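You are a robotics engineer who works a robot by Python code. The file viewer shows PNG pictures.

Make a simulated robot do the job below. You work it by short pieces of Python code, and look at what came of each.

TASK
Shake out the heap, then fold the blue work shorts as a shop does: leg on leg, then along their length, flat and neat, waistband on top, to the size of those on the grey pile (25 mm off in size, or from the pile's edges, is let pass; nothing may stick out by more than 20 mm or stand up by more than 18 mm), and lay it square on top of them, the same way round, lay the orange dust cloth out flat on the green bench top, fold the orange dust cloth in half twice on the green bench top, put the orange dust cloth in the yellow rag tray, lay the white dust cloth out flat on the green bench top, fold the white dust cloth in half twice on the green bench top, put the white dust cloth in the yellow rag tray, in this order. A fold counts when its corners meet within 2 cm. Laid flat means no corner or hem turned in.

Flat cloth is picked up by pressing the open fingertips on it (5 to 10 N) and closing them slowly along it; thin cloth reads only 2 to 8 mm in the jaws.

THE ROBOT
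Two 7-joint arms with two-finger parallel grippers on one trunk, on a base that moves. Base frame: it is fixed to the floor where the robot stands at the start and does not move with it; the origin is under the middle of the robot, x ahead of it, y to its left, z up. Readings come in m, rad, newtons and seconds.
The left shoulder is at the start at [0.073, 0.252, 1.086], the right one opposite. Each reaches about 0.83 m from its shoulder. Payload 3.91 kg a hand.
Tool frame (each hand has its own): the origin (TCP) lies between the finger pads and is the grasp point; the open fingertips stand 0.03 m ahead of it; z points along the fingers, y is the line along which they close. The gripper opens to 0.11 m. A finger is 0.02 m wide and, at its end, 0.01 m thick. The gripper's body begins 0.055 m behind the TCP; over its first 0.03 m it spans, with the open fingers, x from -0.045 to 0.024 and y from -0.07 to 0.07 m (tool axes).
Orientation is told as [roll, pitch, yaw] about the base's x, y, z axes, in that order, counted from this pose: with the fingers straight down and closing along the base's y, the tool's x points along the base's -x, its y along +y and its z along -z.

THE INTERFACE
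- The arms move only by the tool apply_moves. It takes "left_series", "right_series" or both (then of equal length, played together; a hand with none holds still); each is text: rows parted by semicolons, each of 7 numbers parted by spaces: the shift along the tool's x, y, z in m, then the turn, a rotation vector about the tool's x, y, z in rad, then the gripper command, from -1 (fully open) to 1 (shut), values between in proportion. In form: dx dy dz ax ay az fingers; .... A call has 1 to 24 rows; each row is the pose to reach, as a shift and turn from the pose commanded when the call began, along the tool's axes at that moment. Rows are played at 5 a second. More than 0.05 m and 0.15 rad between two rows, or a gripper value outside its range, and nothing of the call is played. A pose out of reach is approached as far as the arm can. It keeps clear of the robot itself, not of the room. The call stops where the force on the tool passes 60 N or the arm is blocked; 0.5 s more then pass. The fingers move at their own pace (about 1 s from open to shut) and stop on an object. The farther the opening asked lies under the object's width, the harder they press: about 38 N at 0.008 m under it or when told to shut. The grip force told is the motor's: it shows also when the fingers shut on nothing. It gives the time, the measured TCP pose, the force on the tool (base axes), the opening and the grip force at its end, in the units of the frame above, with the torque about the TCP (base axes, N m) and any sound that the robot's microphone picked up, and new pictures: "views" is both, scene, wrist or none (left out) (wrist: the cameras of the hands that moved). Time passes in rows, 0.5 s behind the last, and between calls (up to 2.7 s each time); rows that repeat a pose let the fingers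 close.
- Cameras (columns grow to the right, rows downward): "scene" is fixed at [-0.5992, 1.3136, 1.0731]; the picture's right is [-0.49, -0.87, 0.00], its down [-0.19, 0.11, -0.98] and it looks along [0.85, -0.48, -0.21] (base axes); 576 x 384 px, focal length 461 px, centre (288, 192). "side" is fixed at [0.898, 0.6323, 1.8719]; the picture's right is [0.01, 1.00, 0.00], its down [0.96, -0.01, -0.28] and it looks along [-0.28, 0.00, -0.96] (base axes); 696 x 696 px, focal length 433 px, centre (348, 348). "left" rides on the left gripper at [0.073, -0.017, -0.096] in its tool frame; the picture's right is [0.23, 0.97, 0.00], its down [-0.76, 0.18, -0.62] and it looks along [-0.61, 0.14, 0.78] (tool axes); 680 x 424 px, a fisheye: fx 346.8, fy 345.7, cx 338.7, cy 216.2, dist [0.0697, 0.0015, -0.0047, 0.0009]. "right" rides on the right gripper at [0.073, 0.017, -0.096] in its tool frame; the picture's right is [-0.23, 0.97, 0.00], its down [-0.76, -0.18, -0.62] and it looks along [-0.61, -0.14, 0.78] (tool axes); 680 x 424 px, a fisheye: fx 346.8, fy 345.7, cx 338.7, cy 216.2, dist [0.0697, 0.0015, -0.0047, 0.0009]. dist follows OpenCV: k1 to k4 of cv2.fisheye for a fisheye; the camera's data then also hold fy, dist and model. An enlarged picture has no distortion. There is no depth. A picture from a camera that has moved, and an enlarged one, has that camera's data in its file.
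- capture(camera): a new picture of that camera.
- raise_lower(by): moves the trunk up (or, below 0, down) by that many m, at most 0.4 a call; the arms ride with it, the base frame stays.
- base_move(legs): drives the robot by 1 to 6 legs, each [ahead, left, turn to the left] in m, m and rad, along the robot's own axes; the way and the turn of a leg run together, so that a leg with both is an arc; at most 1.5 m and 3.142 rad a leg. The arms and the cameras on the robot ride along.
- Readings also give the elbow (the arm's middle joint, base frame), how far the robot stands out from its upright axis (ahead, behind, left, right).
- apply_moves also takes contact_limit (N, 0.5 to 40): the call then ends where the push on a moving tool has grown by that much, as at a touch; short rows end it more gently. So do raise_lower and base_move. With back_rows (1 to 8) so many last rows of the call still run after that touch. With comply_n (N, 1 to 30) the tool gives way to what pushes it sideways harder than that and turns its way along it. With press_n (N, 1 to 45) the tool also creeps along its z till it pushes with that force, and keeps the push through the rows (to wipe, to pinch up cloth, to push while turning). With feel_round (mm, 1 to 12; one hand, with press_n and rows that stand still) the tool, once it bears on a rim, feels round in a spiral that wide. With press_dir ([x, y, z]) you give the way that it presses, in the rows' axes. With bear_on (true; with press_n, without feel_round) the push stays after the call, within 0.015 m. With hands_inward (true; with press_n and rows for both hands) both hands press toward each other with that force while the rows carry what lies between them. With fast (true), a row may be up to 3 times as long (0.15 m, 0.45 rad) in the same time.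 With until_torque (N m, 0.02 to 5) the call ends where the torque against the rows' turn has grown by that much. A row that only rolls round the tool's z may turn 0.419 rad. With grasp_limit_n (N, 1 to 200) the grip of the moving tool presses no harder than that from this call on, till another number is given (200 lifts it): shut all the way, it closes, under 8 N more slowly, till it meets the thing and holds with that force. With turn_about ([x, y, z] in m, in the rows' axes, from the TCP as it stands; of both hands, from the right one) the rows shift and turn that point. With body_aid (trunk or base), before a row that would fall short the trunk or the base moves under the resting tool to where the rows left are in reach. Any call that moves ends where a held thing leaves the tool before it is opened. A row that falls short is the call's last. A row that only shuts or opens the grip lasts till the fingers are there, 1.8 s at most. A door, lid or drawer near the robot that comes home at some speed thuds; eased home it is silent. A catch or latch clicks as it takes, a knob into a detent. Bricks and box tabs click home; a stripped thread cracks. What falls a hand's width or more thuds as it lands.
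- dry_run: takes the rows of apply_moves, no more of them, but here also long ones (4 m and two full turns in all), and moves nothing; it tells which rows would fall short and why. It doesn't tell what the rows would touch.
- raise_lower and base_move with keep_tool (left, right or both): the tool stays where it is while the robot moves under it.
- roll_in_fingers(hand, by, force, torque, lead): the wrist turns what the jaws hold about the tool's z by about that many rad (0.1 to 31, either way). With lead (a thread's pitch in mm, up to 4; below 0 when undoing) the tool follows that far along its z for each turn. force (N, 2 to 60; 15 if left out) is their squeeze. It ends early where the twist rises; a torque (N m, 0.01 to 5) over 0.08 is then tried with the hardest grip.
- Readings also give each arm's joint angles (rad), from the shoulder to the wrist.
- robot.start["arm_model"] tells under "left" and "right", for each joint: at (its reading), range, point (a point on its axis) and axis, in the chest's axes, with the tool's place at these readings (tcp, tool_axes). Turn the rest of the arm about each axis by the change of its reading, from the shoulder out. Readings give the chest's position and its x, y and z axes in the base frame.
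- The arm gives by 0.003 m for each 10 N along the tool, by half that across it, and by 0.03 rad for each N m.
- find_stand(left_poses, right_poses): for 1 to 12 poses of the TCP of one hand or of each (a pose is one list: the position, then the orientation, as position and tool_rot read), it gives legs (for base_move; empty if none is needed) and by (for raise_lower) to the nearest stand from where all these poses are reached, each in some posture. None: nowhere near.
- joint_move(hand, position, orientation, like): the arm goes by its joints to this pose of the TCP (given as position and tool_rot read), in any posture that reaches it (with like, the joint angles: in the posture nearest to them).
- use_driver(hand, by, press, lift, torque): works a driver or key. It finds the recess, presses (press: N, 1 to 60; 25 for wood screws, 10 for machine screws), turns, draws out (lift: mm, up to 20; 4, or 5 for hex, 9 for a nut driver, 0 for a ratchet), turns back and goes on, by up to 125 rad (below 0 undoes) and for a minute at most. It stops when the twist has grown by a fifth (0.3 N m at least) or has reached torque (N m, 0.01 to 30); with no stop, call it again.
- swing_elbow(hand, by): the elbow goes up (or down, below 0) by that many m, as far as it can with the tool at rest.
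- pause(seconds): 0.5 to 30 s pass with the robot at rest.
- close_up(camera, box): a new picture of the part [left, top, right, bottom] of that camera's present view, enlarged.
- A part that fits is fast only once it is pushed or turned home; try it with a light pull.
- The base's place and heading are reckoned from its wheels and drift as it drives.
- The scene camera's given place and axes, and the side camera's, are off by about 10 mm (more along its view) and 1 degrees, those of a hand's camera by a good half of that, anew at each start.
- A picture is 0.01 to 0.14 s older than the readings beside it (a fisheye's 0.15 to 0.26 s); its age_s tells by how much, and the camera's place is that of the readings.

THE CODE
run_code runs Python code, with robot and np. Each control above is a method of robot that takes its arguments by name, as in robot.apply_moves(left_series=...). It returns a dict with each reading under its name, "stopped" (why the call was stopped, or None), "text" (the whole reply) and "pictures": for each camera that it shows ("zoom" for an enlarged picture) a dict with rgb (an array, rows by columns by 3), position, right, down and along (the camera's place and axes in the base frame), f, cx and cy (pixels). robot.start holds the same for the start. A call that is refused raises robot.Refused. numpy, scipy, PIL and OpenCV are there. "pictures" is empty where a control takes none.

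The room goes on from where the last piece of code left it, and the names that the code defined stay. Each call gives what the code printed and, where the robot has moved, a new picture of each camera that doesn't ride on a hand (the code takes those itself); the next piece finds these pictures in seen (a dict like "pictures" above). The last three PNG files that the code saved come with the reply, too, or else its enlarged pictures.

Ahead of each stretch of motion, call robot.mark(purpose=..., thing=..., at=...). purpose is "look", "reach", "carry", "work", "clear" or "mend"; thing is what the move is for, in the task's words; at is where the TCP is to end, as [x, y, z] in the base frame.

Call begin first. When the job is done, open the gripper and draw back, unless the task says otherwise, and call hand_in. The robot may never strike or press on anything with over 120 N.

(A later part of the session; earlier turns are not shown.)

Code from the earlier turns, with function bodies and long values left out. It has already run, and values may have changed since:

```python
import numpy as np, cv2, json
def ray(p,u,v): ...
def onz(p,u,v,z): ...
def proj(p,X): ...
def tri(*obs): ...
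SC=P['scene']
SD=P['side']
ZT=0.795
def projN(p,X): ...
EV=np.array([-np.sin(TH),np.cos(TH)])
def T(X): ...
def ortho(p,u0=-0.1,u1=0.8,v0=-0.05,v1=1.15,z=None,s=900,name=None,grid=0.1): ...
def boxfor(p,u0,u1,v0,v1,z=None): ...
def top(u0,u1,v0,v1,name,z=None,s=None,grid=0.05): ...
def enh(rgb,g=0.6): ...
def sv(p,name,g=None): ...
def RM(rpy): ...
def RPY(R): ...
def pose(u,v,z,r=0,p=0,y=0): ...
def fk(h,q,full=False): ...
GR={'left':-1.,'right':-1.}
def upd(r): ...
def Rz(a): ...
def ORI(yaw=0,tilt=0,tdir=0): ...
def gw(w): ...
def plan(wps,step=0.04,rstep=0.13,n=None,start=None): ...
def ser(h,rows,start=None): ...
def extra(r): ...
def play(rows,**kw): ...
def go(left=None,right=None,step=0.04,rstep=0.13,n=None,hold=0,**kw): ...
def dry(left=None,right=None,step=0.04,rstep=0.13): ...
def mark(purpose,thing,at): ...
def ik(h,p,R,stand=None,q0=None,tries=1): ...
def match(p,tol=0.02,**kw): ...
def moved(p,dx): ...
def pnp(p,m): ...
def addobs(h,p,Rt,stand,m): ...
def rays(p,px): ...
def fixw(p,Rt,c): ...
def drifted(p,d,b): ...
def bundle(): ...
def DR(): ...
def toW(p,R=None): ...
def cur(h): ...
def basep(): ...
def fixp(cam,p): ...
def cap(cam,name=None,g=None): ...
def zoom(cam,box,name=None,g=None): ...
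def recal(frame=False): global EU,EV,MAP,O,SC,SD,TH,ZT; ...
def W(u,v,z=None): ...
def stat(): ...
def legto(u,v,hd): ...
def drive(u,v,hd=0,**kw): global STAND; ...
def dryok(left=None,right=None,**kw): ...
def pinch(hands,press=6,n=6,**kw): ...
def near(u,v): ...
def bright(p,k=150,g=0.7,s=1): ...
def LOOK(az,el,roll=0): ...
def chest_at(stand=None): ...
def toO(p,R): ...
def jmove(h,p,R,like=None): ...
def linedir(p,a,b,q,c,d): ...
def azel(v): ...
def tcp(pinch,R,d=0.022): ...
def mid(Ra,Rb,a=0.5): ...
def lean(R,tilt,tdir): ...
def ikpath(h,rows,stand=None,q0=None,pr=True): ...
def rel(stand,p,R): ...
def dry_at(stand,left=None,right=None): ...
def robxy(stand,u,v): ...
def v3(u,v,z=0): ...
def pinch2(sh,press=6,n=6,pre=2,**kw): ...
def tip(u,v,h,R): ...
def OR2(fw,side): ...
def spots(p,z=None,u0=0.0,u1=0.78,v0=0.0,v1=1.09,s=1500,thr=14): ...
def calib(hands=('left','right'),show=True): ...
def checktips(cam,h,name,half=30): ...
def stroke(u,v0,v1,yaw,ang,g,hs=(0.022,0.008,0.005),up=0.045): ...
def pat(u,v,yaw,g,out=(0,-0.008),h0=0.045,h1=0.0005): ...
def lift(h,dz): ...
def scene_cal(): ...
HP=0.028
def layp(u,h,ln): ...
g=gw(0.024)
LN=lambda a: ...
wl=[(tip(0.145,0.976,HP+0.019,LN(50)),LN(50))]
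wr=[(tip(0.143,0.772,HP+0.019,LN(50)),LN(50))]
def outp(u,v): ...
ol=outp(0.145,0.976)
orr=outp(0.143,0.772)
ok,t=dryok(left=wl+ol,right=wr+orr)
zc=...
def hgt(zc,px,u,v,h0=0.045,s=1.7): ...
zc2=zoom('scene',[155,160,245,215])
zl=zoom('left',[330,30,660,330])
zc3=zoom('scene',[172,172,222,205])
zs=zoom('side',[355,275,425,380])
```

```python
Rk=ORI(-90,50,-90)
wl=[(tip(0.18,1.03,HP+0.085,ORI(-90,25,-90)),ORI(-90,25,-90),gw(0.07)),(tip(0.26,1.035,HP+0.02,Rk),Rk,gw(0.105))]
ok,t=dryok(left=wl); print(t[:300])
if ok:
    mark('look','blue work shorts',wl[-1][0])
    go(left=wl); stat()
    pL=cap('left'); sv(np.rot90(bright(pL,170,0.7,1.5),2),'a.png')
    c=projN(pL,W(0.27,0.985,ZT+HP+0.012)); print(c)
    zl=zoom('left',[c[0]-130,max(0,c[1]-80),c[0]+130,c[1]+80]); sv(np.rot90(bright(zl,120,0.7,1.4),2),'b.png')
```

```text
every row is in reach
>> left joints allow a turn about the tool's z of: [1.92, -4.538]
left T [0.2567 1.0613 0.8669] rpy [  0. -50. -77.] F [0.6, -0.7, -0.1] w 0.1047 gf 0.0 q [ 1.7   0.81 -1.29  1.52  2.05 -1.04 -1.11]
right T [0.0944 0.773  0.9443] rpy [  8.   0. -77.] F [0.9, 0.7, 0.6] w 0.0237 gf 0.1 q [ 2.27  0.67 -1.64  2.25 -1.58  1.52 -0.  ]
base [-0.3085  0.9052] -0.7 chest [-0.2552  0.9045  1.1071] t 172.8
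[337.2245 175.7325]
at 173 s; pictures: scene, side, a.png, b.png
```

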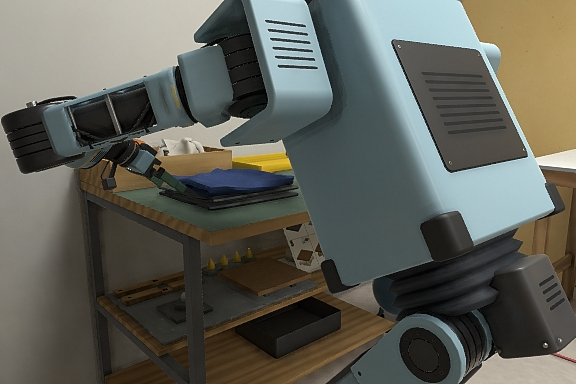

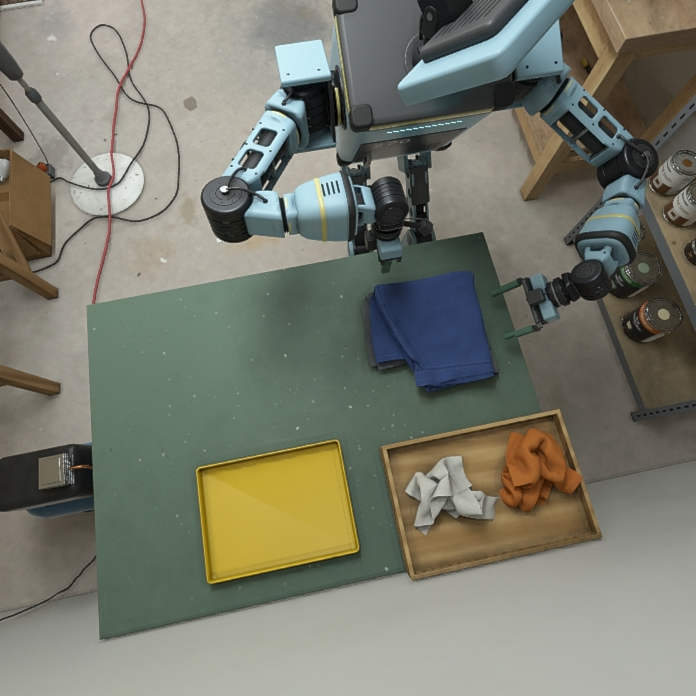

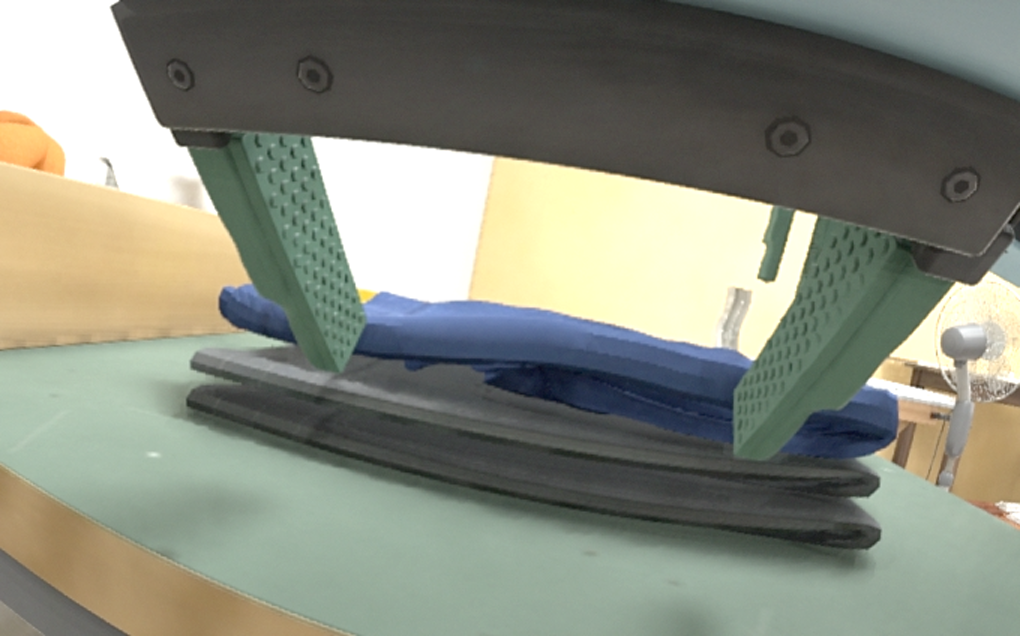

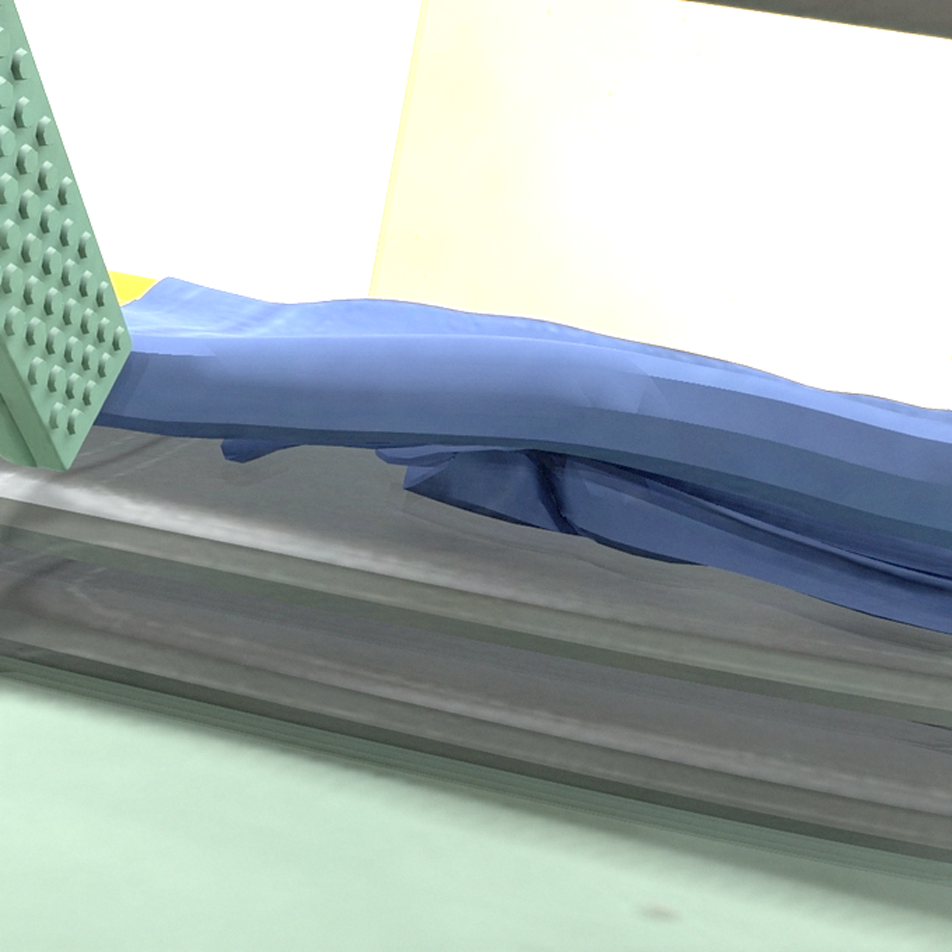

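```python
zl=zoom('left',[255,125,375,195]); im=np.rot90(bright(zl,75,0.75,1.6),2); sv(im,'a.png'); print(zl['rgb'].shape)
zl0=zoom('left',[c[0]-130,max(0,c[1]-80),c[0]+130,c[1]+80])
def un(z,px,s): H_,W_=z['rgb'].shape[:2]; return (W_-1-px[0]/s,H_-1-px[1]/s)
for nm,a,b in[('edge turn low',(568,520),(422,372)),('edge turn top',(540,455),(432,298)),('roll end',(405,487),(292,298)),('inner leg tip',(232,460),(172,298))]:
    X,e=tri((zl0,*un(zl0,a,1.4)),(zc3,b[0]/1.8,b[1]/1.8)); t=T(X); print(nm,t[:2],round(t[2]-ZT-HP,4),np.round(e,4))
for h in(-0.003,0,0.003): print(T(onz(zl0,*un(zl0,(700,562),1.4),ZT+HP+h)))
```

```text
(680, 680, 3)
edge turn low [0.2533 0.984 ] 0.0059 [0.0001 0.0001]
edge turn top [0.2599 0.9783] 0.014 [0.0006 0.0006]
roll end [0.2803 0.9868] 0.009 [0.0026 0.0026]
inner leg tip [0.3091 0.9878] 0.0064 [0.0012 0.0012]
[0.2286 0.9495 0.8263]
[0.23   0.965  0.8293]
[0.2314 0.9805 0.8323]
at 173 s; pictures: a.png
```

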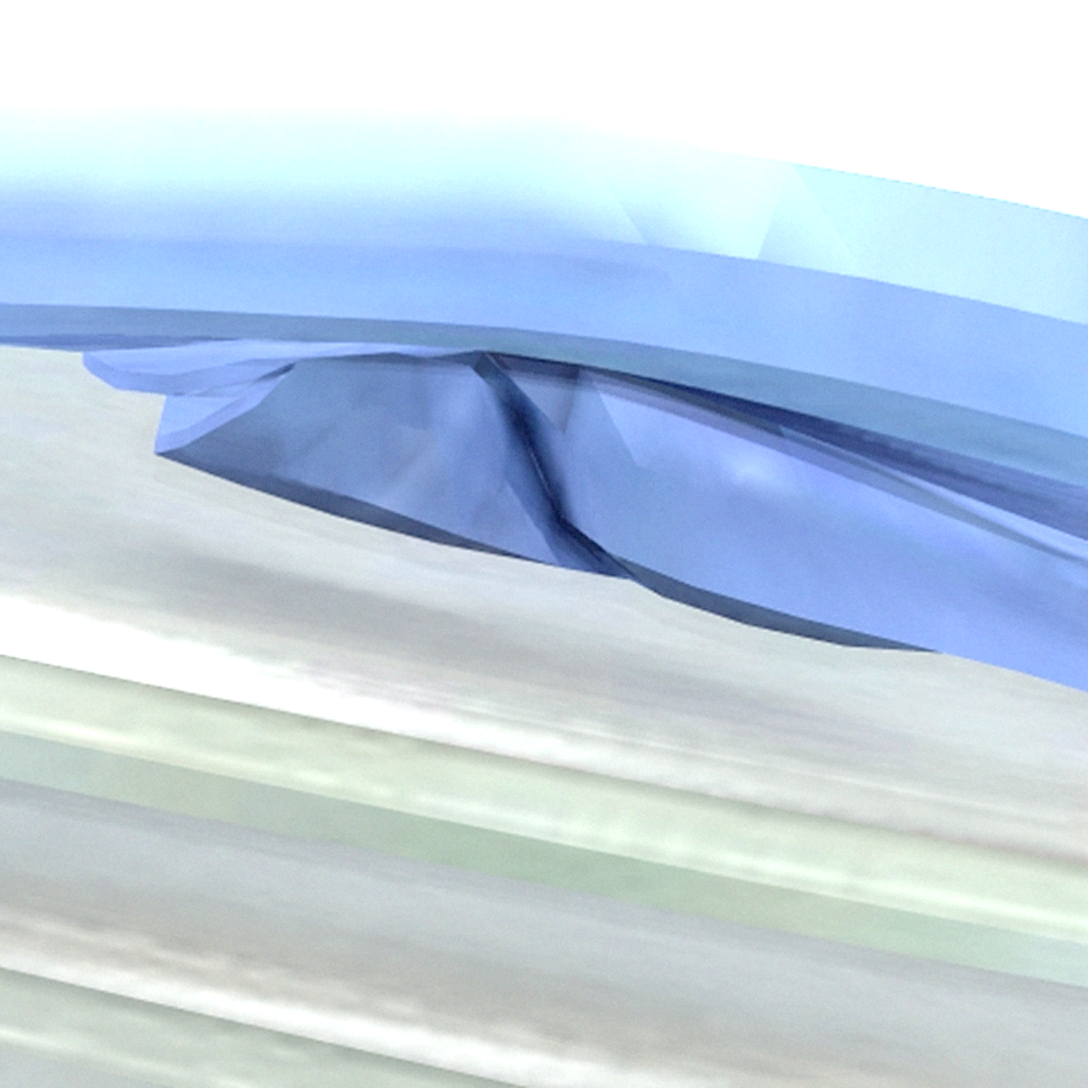

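```python
def ppat(u,v,yaw,sp,h1=0.0365,h0=0.08):
    R=ORI(yaw); g=gw(sp-0.01)
    return [(tip(u,v,h0,R),R,g),(tip(u,v,h1+0.012,R),R,g),(tip(u,v,h1,R),R,g)]
wl=ppat(0.243,0.985,-92,0.045); wr=ppat(0.155,0.764,-86,0.045)
wl=[(tip(0.25,1.015,0.085,ORI(-90,25,-90)),ORI(-90,25,-90),gw(0.07))]+wl; wr=[(tip(0.13,0.768,0.1,ORI(-88)),ORI(-88),gw(0.03))]+wr
ok,t=dryok(left=wl,right=wr); print(t[:300])
if ok:
    mark('work','blue work shorts',wl[-1][0])
    go(left=wl,right=wr,step=0.02,hold=3); stat()
    zc=zoom('scene',[140,130,320,230]); sv(bright(zc,130,0.8,s=1.7),'c.png')
```

```text
every row is in reach
>> left joints allow a turn about the tool's z of: [2.443, -3.491] | right joints allow a turn about the tool's z of: [3.316, -2.618]
left T [0.2437 0.9825 0.8721] rpy [ -0.   0. -79.] F [0.0, 0.2, 9.1] w 0.0344 gf 0.0 q [ 2.11  0.37 -1.7   1.49  1.6  -1.45 -0.48]
right T [0.1563 0.7649 0.8709] rpy [ -0.  -0. -73.] F [0.3, -0.2, 6.6] w 0.0346 gf 0.7 q [ 2.12  0.63 -1.71  1.94 -1.6   1.45 -0.34]
base [-0.3084  0.9052] -0.7 chest [-0.2546  0.9045  1.1064] t 175.3
at 175 s; pictures: scene, side, c.png
```

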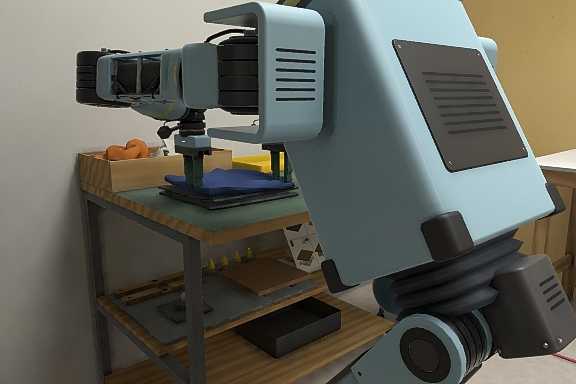

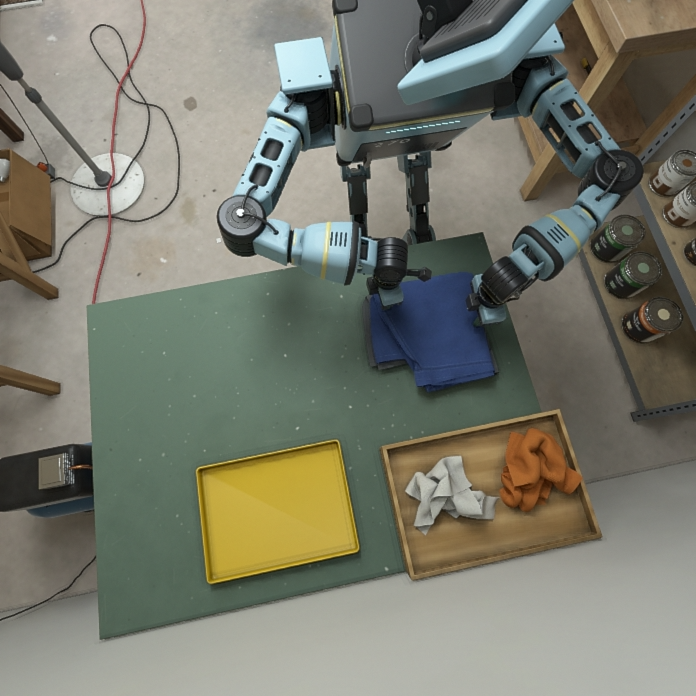

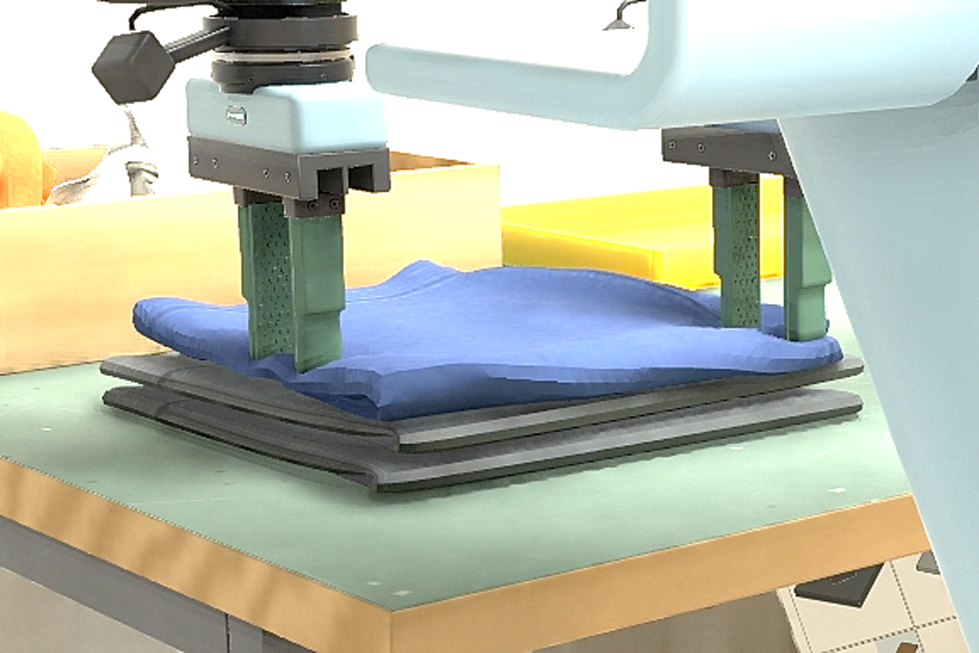

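```python
def nxt(h,p_): q,R=cur(h); return [(np.r_[q[:2],ZT+0.03+0.072],R,None)]+p_
go(left=nxt('left',ppat(0.155,0.993,-93,0.045,0.035,0.072)),right=nxt('right',ppat(0.25,0.781,-75,0.05,0.035,0.072)),step=0.022,hold=3); stat()
wl=nxt('left',ppat(0.35,0.979,-93,0.066,0.033,0.072)); wr=[nxt('right',[])[0]]+[(tip(0.27,0.775,0.085,ORI(-80)),ORI(-80),gw(0.05))]*3
print(dryok(left=wl,right=wr)[1][:200])
go(left=wl,right=wr,step=0.025,hold=3); stat()
wl=[nxt('left',[])[0]]+[(tip(0.31,1.03,0.11,ORI(-90)),ORI(-90),gw(0.05))]*3
wr=[cur('right')]+ppat(0.362,0.817,-80,0.066,0.033,0.08)
ok,t=dryok(left=wl,right=wr); print(t[:300])
if ok:
    go(left=wl,right=wr,step=0.025,hold=3); stat()
    go(right=[(tip(0.33,0.78,0.11,ORI(-85)),ORI(-85),None)] if False else [lift('right',0.05)],step=0.025)
zc=zoom('scene',[140,130,320,230]); sv(bright(zc,130,0.8,s=1.7),'c.png')
top(0.02,0.48,0.64,1.1,'b.png',z=ZT+0.05);
a=bright(cap('left'),200,0.6);b=bright(cap('right'),200,0.6); sv(np.vstack([a,b]),'a.png')
```

```text
>> left joints allow a turn about the tool's z of: [2.618, -3.142] | right joints allow a turn about the tool's z of: [3.665, -2.094]
left T [0.1556 0.9936 0.8677] rpy [  1.  -0. -80.] F [0.3, 2.1, 16.9] w 0.0346 gf 0.1 q [ 2.12  0.5  -1.72  1.89  1.54 -1.42 -0.22]
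right T [0.2475 0.7815 0.8705] rpy [  0.   0. -62.] F [-0.2, -2.1, 16.2] w 0.0398 gf 0.1 q [ 2.1   0.46 -1.69  1.52 -1.56  1.45 -0.78]
base [-0.3084  0.9052] -0.7 chest [-0.2549  0.9052  1.1065] t 177.6
every row is in reach
>> left joints allow a turn about the tool's z of: [1.92, -3.84] | right joints allow a turn about the tool's z of: [3.84, -2.094]
left T [0.3527 0.9789 0.8683] rpy [ -0.   0. -80.] F [-2.9, -0.2, 22.1] w 0.0551 gf 0.1 q [ 2.05  0.09 -1.65  0.77  1.61 -1.49 -0.93]
right T [0.2733 0.7732 0.9077] rpy [ -0.  -0. -67.] F [0.1, 0.0, 0.7] w 0.0502 gf 0.0 q [ 2.14  0.42 -1.66  1.4  -1.51  1.52 -0.78]
base [-0.3085  0.9052] -0.7 chest [-0.2555  0.9047  1.1073] t 181.3
every row is in reach
>> left joints allow a turn about the tool's z of: [2.269, -3.665] | right joints allow a turn about the tool's z of: [4.014, -1.745]
left T [0.3096 1.0307 0.9286] rpy [ -1.   0. -77.] F [0.7, 0.0, 0.4] w 0.0501 gf 0.1 q [ 2.18  0.36 -1.64  1.21  1.66 -1.57 -0.72]
right T [0.3615 0.8179 0.8675] rpy [  0.   0. -67.] F [-0.2, -0.3, 8.5] w 0.056 gf 0.0 q [ 2.06  0.04 -1.65  0.66 -1.53  1.49 -1.13]
base [-0.3085  0.9052] -0.7 chest [-0.2534  0.9043  1.1045] t 183.7
>> right joints allow a turn about the tool's z of: [4.014, -1.745]
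at 185 s; pictures: scene, side, c.png, b.png, a.png
```

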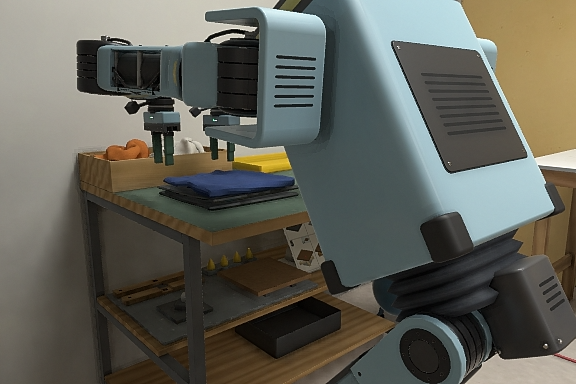

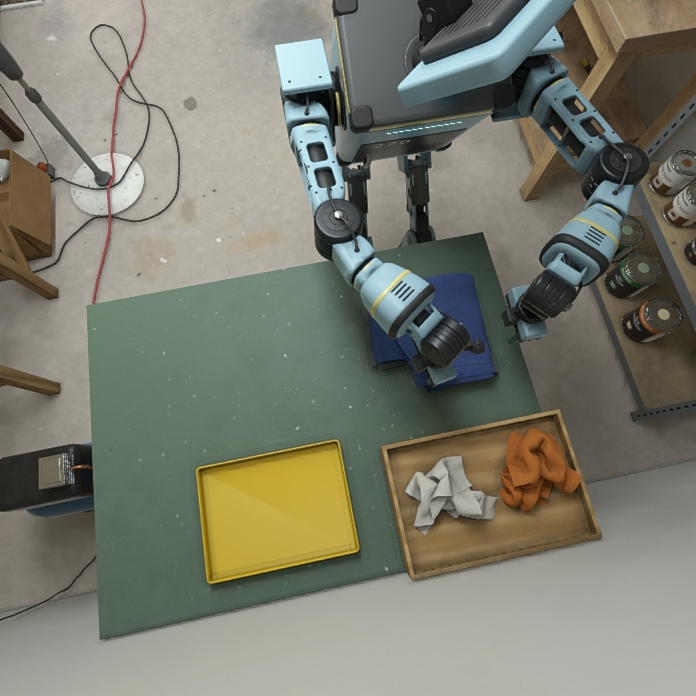

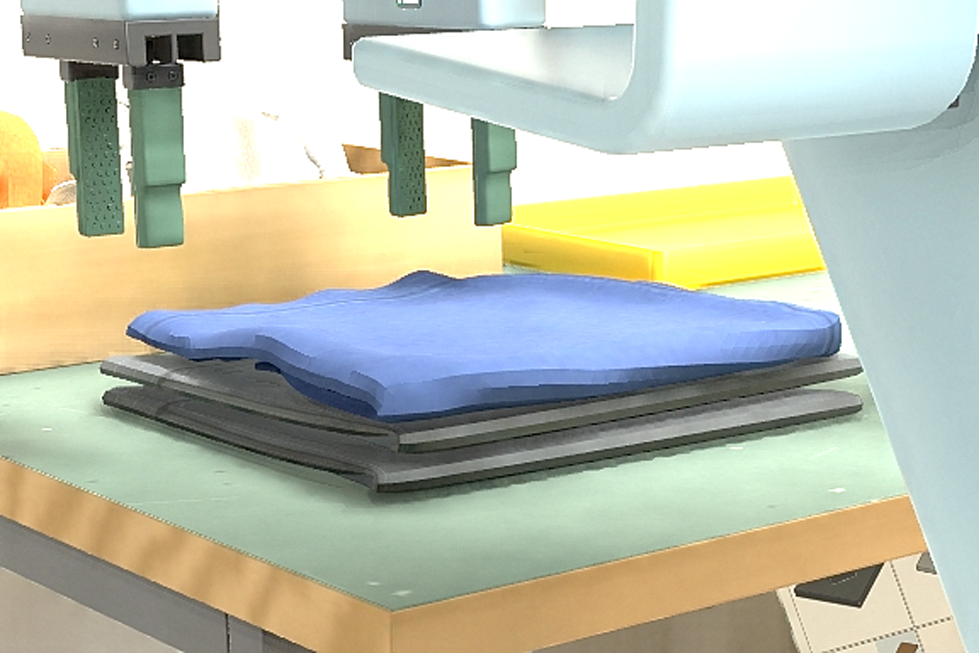

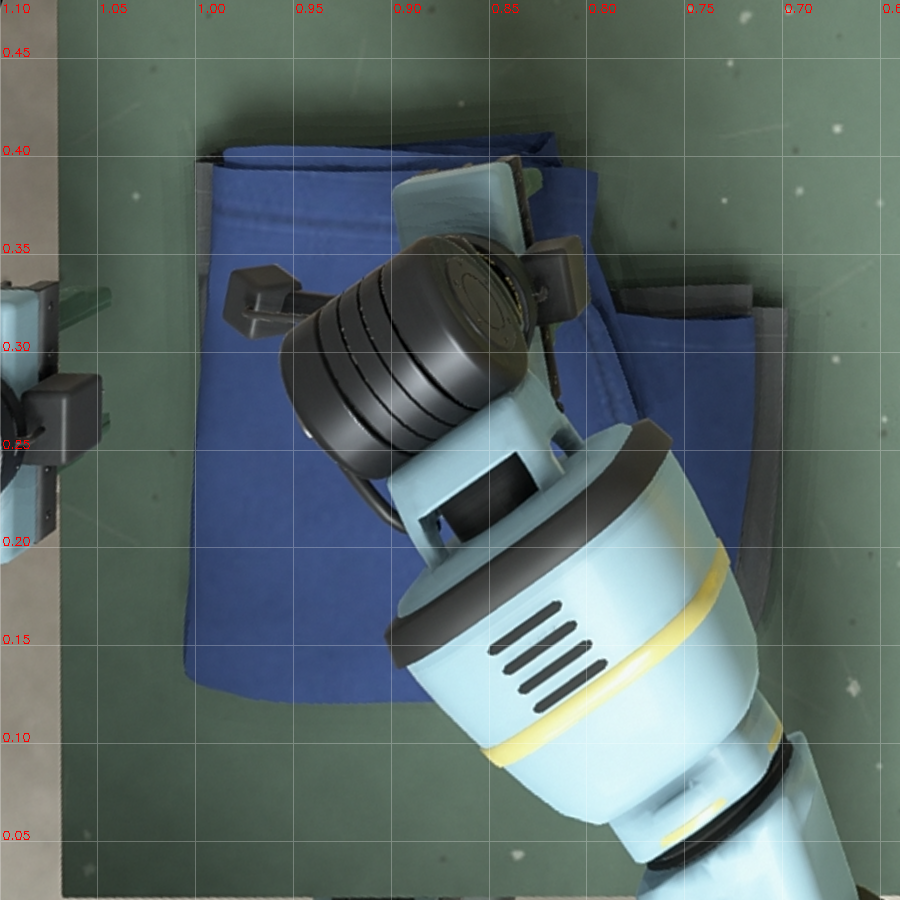

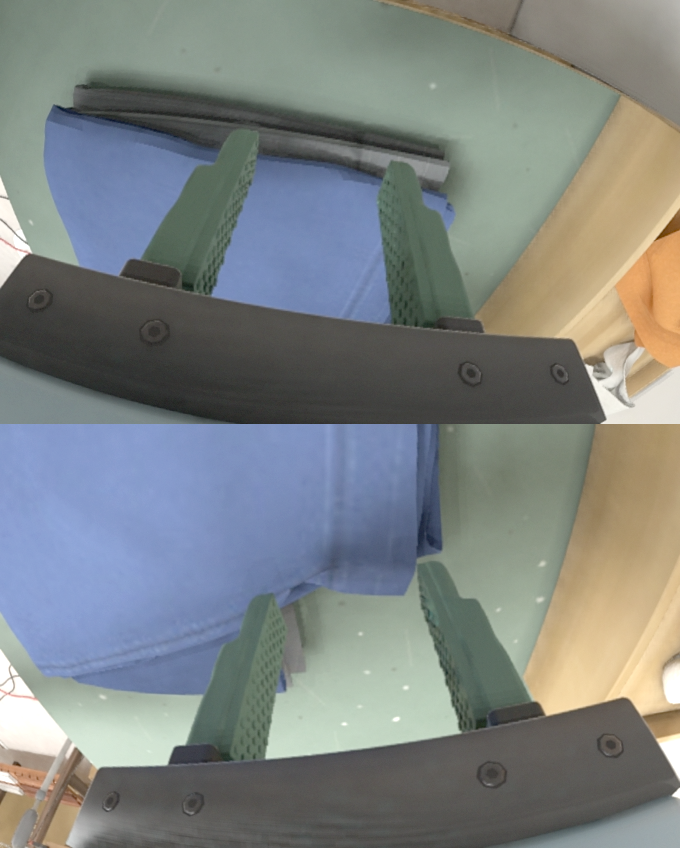

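```python
zc=zoom('scene',[150,160,306,215]); S_=2.2
im=bright(zc,120,0.8,s=S_).copy()
edgeL=[(0.135,0.997),(0.2,0.992),(0.25,0.988),(0.32,0.985),(0.39,0.982)]
edgeR=[(0.125,0.757),(0.2,0.765),(0.25,0.777),(0.30,0.793),(0.345,0.808),(0.395,0.803)]
for E in(edgeL,edgeR):
    for h,col in[(0.02,(0,160,0)),(0.03,(255,0,0))]:
        q=np.array([projN(zc,W(u,v,ZT+HP+h))*S_ for u,v in E]).astype(np.int32); cv2.polylines(im,[q],False,col,1)
sv(im[150:650],'a.png')
pL=cap('left'); pR=cap('right')
zl=zoom('left',[30,60,480,260]); sv(bright(zl,150,0.9),'b.png')
```

```text
at 185 s; pictures: a.png, b.png
```

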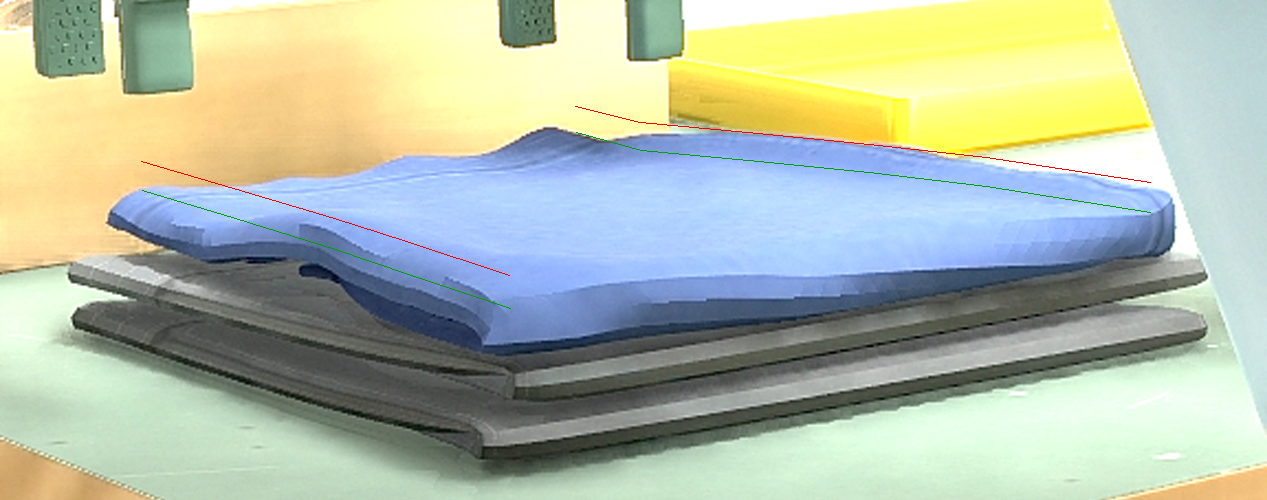

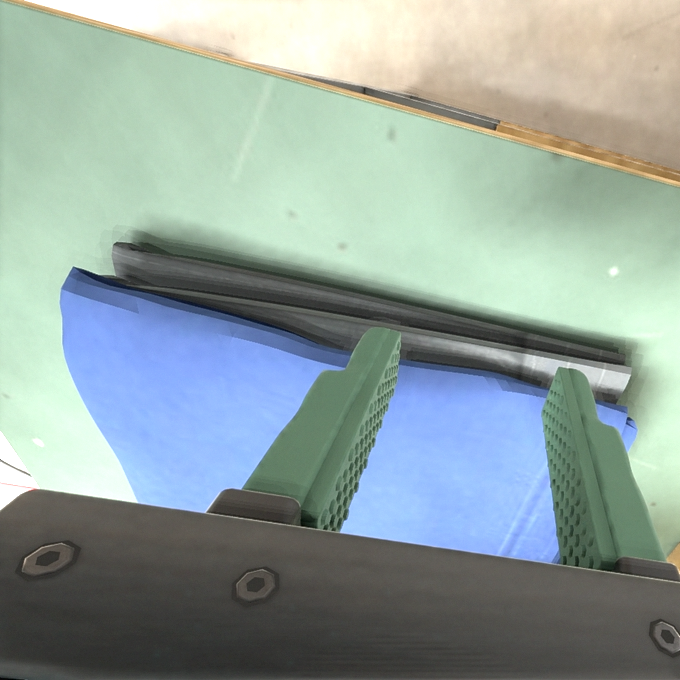

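```python
wl=ppat(0.262,0.981,-92,0.034,0.0345,0.08); wr=ppat(0.248,0.776,-75,0.10,0.0345,0.078)
ok,t=dryok(left=wl,right=wr); print(t[:300])
if ok:
    go(left=wl,right=wr,step=0.022,hold=5); stat()
    mark('clear','blue work shorts',W(0.30,1.03,0.97))
    go(left=[lift('left',0.045),(tip(0.29,1.04,0.13,ORI(-70)),ORI(-70),gw(0.04))],right=[lift('right',0.045),(tip(0.19,0.66,0.13,ORI(-70)),ORI(-70),gw(0.05))],step=0.035)
zc=zoom('scene',[150,160,306,215]); im=bright(zc,120,0.8,s=S_).copy()
for E in(edgeL,edgeR):
    for h,col in[(0.02,(0,160,0)),(0.03,(255,0,0))]:
        q=np.array([projN(zc,W(u,v,ZT+HP+h))*S_ for u,v in E]).astype(np.int32); cv2.polylines(im,[q],False,col,1)
sv(im[150:650],'a.png')
top(0.02,0.48,0.64,1.1,'b.png',z=ZT+0.05);
zs=zoom('side',[490,415,600,525]); sv(zs,'c.png')
```

```text
every row is in reach
>> left joints allow a turn about the tool's z of: [2.443, -3.491] | right joints allow a turn about the tool's z of: [3.665, -2.094]
left T [0.2621 0.9778 0.871 ] rpy [  0.  -0. -79.] F [0.3, -0.4, 11.7] w 0.0242 gf 0.0 q [ 2.1   0.34 -1.68  1.4   1.59 -1.45 -0.52]
right T [0.2469 0.7743 0.8705] rpy [  0.  -0. -62.] F [0.7, -0.3, 9.5] w 0.0899 gf 0.0 q [ 2.1   0.47 -1.68  1.54 -1.57  1.46 -0.78]
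base [-0.3085  0.9052] -0.7 chest [-0.2548  0.9045  1.1064] t 188.0
>> left joints allow a turn about the tool's z of: [2.618, -3.316] | right joints allow a turn about the tool's z of: [3.84, -2.094]
at 190 s; pictures: scene, side, a.png, b.png, c.png
```

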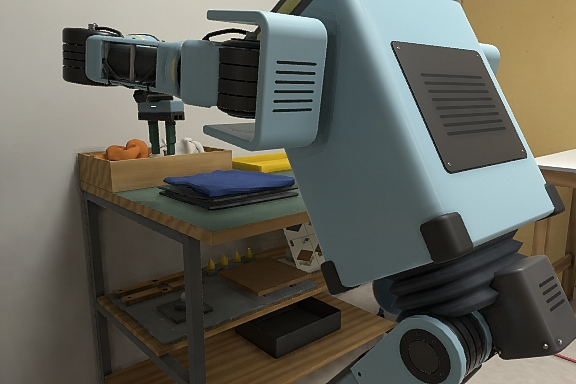

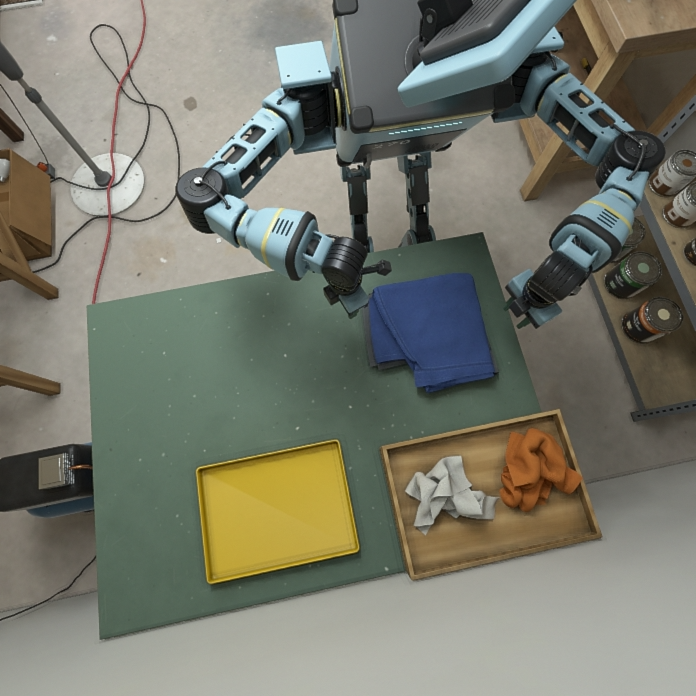

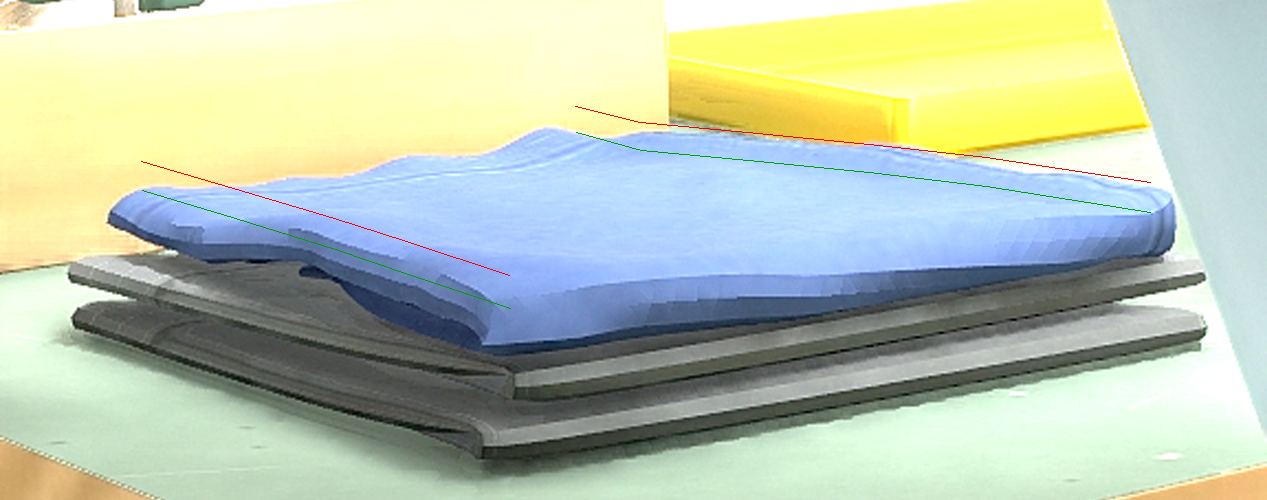

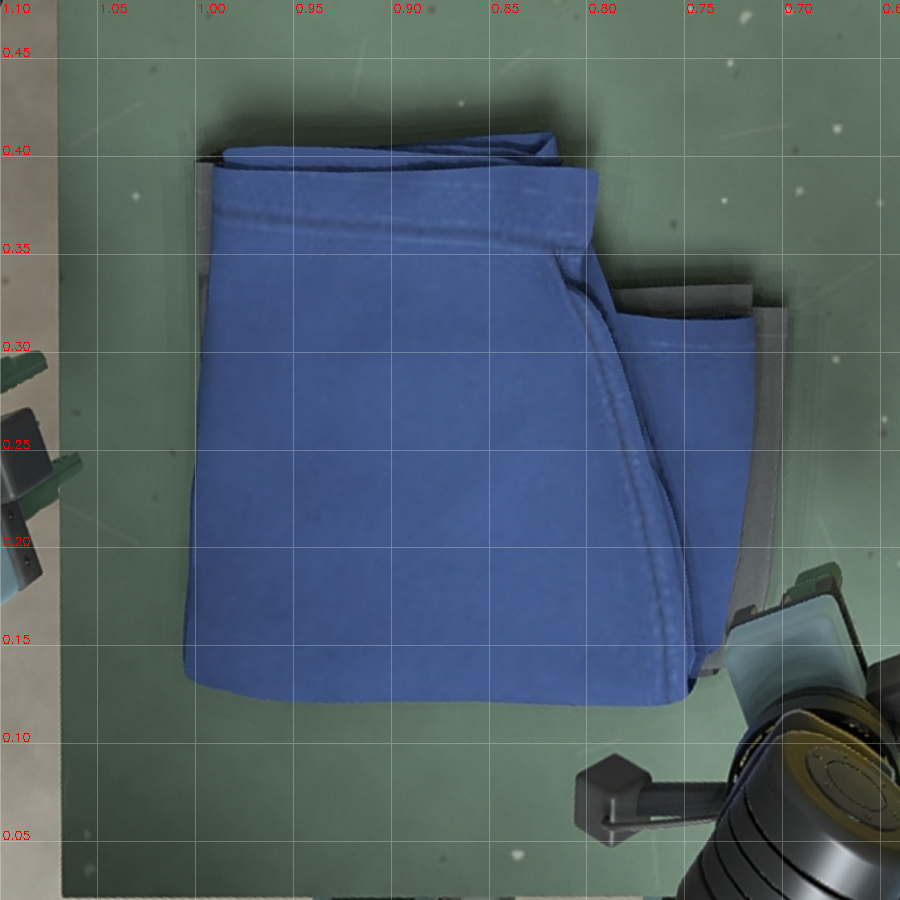

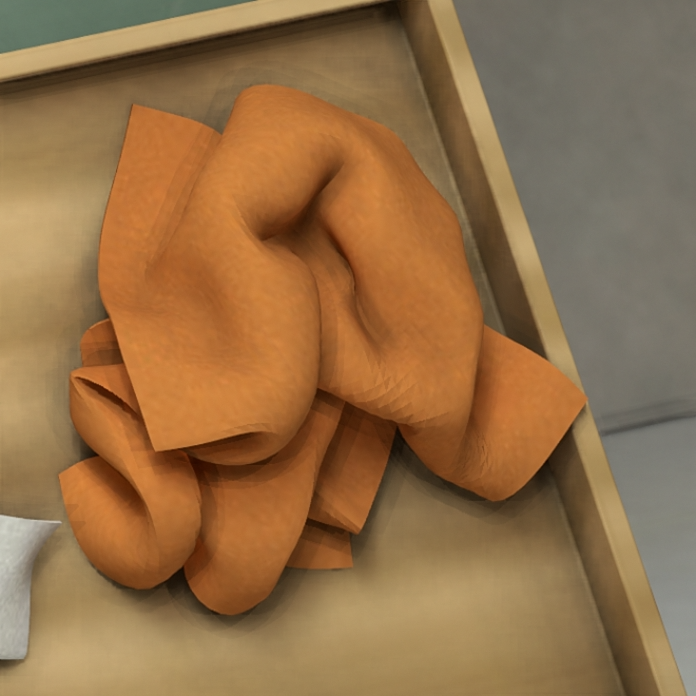

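```python
zsO=zoom('side',[490,415,600,525])
zcO=zoom('scene',[85,125,165,178]); sv(cv2.resize(zcO['rgb'],None,fx=1.8,fy=1.8,interpolation=cv2.INTER_CUBIC),'a.png')
pL=cap('left'); sv(pL,'b.png'); 
c=projN(pL,W(0.64,1.02,0.87)); print(c)
zlO=zoom('left',[max(0,c[0]-80),max(0,c[1]-80),min(680,c[0]+80),min(424,c[1]+80)]); sv(zlO,'c.png')
```

```text
[596.946  317.0197]
at 190 s; pictures: a.png, b.png, c.png
```

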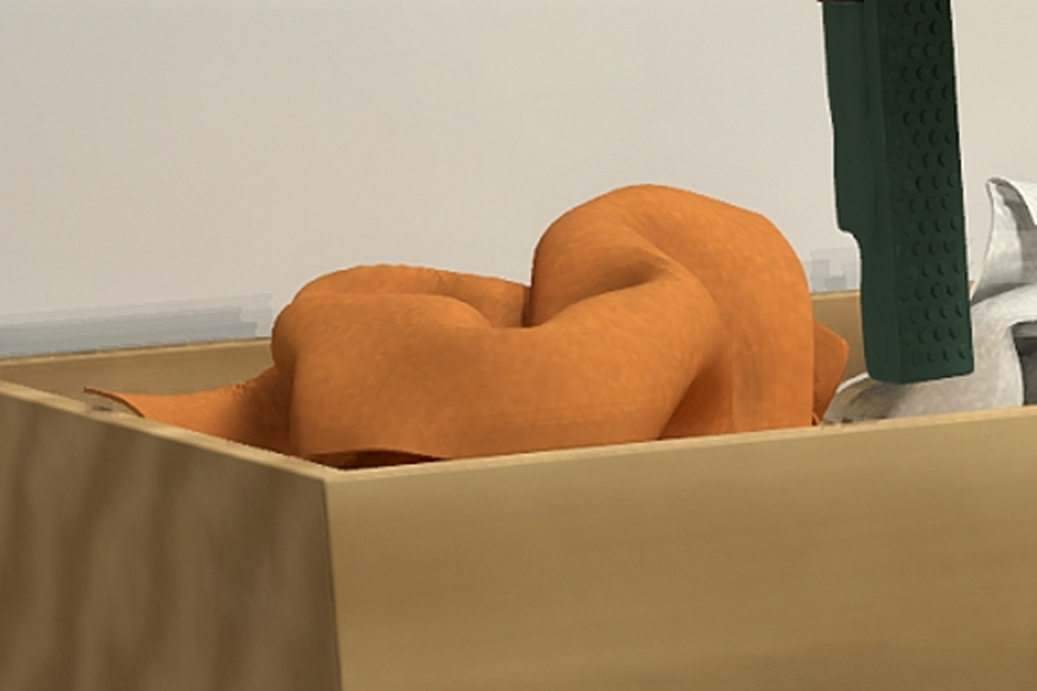

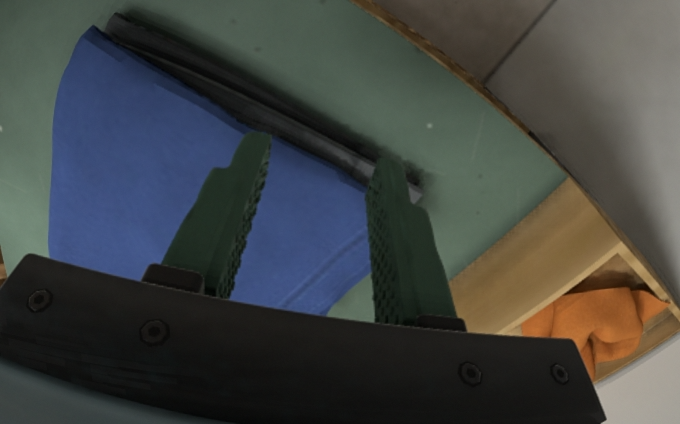

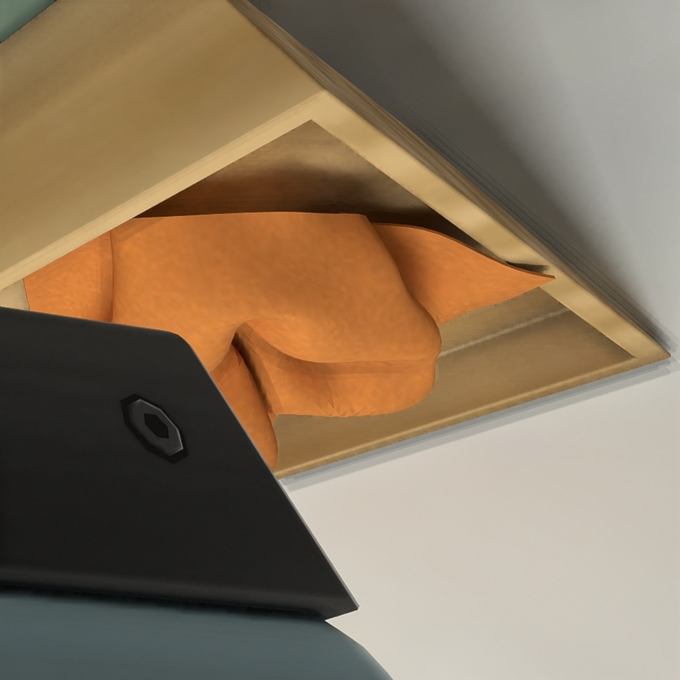

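```python
def tt(*o): X,e=tri(*o); return T(X),np.round(e,4)
print('C',tt((zsO,587,402),(zcO,86/1.8,389/1.8),(zlO,554,277)))
print('near base',tt((zsO,484,325),(zlO,378,223)))
print('far base',tt((zsO,500,500),(zlO,440,322)))
print('top',tt((zsO,255,420),(zcO,645/1.8,186/1.8)))
print('box rim near-left',tt((zsO,452,-5),(zlO,325,90),(zcO,327/1.8,482/1.8)))
for px in[(455,0),(696,640),(428,0),(665,696)]: print(px,T(onz(zsO,*px,0.884)))
Cc=tri((zsO,587,402),(zcO,86/1.8,389/1.8),(zlO,554,277))[0]
for st in[(-0.16,0.85,0),(-0.12,0.85,0),(-0.16,0.9,-20)]:
  for tl in(25,35,45):
    R=lean(ORI(-90),tl,0); print(st,tl,ik('left',Cc+v3(0,-0.025,0),R,st))
print(T(onz(SC,191,238,0.765)), T(tri((SC,193,300),(SD,483,233))[0]))
o,d=ray(SC,192,300); t=(1.06-T(o)[1])/(d[:2]@EV); print('leg',T(o+d*t))
```

```text
C (array([0.6657, 1.0914, 0.8961]), array([0.0012, 0.0018, 0.0011]))
near base (array([0.6358, 1.0723, 0.8729]), array([0.0047, 0.0047]))
far base (array([0.6919, 1.0554, 0.8871]), array([0.0014, 0.0014]))
top (array([0.6449, 0.9614, 0.9377]), array([0.002, 0.002]))
box rim near-left (array([0.522 , 1.0926, 0.8882]), array([0.0046, 0.003 , 0.0043]))
(455, 0) [0.5266 1.0991 0.884 ]
(696, 640) [0.7486 1.1084 0.884 ]
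(428, 0) [0.5247 1.0896 0.884 ]
(665, 696) [0.7634 1.092  0.884 ]
(-0.16, 0.85, 0) 25 (np.float64(0.025), array([ 2.05,  0.04, -1.59,  0.19,  1.5 , -1.01, -1.39]), array([0.2449, 1.0851, 1.0775]))
(-0.16, 0.85, 0) 35 (np.float64(0.004), array([ 2.04,  0.04, -1.7 ,  0.2 ,  1.56, -0.88, -1.36]), array([0.2446, 1.0865, 1.0717]))
(-0.16, 0.85, 0) 45 (np.float64(0.0), array([ 2.07,  0.25, -1.8 ,  0.67,  1.3 , -0.71, -0.93]), array([0.2405, 1.1588, 1.0776]))
(-0.12, 0.85, 0) 25 (np.float64(0.0), array([ 2.09,  0.18, -1.7 ,  0.5 ,  1.54, -1.09, -1.22]), array([0.2842, 1.1328, 1.0869]))
(-0.12, 0.85, 0) 35 (np.float64(0.0), array([ 2.11,  0.34, -1.76,  0.85,  1.35, -0.91, -0.93]), array([0.2749, 1.1865, 1.0904]))
(-0.12, 0.85, 0) 45 (np.float64(0.0), array([ 2.11,  0.42, -1.81,  1.05,  1.09, -0.78, -0.65]), array([0.2665, 1.214 , 1.0888]))
(-0.16, 0.9, -20) 25 (np.float64(0.0), array([ 2.14,  0.73, -1.75,  0.97,  1.42, -1.1 , -0.91]), array([0.3134, 1.2093, 1.0986]))
(-0.16, 0.9, -20) 35 (np.float64(0.0), array([ 2.14,  0.82, -1.79,  1.17,  1.21, -0.97, -0.7 ]), array([0.3036, 1.2371, 1.0981]))
(-0.16, 0.9, -20) 45 (np.float64(0.0), array([ 2.12,  0.88, -1.8 ,  1.31,  0.94, -0.88, -0.47]), array([0.2953, 1.256 , 1.0911]))
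[0.0919 1.0843 0.765 ] [-0.0525  1.1525  0.6896]
leg [0.1453 1.06   0.5928]
at 190 s; pictures: none, as the robot has not moved
```

```python
S5=(-0.145,0.87,-12)
Rg=lean(ORI(-90),24,0)
def tipz(u,v,z,R): return W(u,v,z)-0.03*R[:,2]
G=tipz(0.672,1.071,0.863,Rg); pre=G-0.085*Rg[:,2]
print(dry_at(S5,left=[(pre,Rg),(G,Rg)]))
mark('reach','orange dust cloth',G)
drive(*S5); calib(); stat()
wl=[(pre,Rg,gw(0.06))]
ok,t=dryok(left=wl+[(G,)]); print(t[:300])
if ok:
    go(left=wl); calib(('left',)); stat()
    pL=cap('left'); im=pL['rgb'].copy()
    for sgn in(-1,1):
        for dx in(-.01,.01): cv2.circle(im,tuple(int(x) for x in projN(pL,G+0.008*Rg[:,2]+sgn*0.03*Rg[:,1]+dx*Rg[:,0])),3,(0,0,255),1)
    cv2.circle(im,tuple(int(x) for x in projN(pL,Cc)),3,(0,255,0),1)
    sv(cv2.resize(im,None,fx=1.5,fy=1.5,interpolation=cv2.INTER_CUBIC),'a.png')
```

```text
every row is in reach
left spots 27 matched 8 shift [ 0.0006 -0.0078] -0.5
right spots 51 matched 12 shift [-0.0005 -0.0046] -0.5
drift [ 0.0147  0.0141 -0.0334] zt 0.8015
left T [0.4655 0.8888 0.9566] rpy [ -0.   0. -68.] F [0.8, 0.2, -0.4] w 0.0402 gf 0.1 q [ 2.24  0.43 -1.64  1.34  1.7  -1.59 -0.31]
right T [0.2917 0.5365 0.9586] rpy [ -0.   0. -68.] F [-0.7, 0.3, -0.6] w 0.0498 gf 0.1 q [ 2.27  0.85 -1.62  1.86 -1.44  1.61 -0.92]
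base [-0.1469  0.8745] -11.7 chest [-0.092   0.8611  1.1043] t 191.6
every row is in reach
>> left joints allow a turn about the tool's z of: [2.094, -3.84]
left few spots
left T [0.6267 1.0723 0.9666] rpy [ 24.   0. -77.] F [-0.2, 0.6, 0.8] w 0.0604 gf 0.0 q [ 2.22  0.67 -1.66  1.09  1.41 -1.27 -0.92]
right T [0.2915 0.5362 0.9586] rpy [ -0.   0. -68.] F [-0.4, -0.6, -0.1] w 0.0498 gf 0.1 q [ 2.27  0.85 -1.63  1.86 -1.44  1.61 -0.92]
base [-0.1465  0.8744] -11.7 chest [-0.0932  0.8618  1.1053] t 193.6
at 194 s; pictures: scene, side, a.png
```

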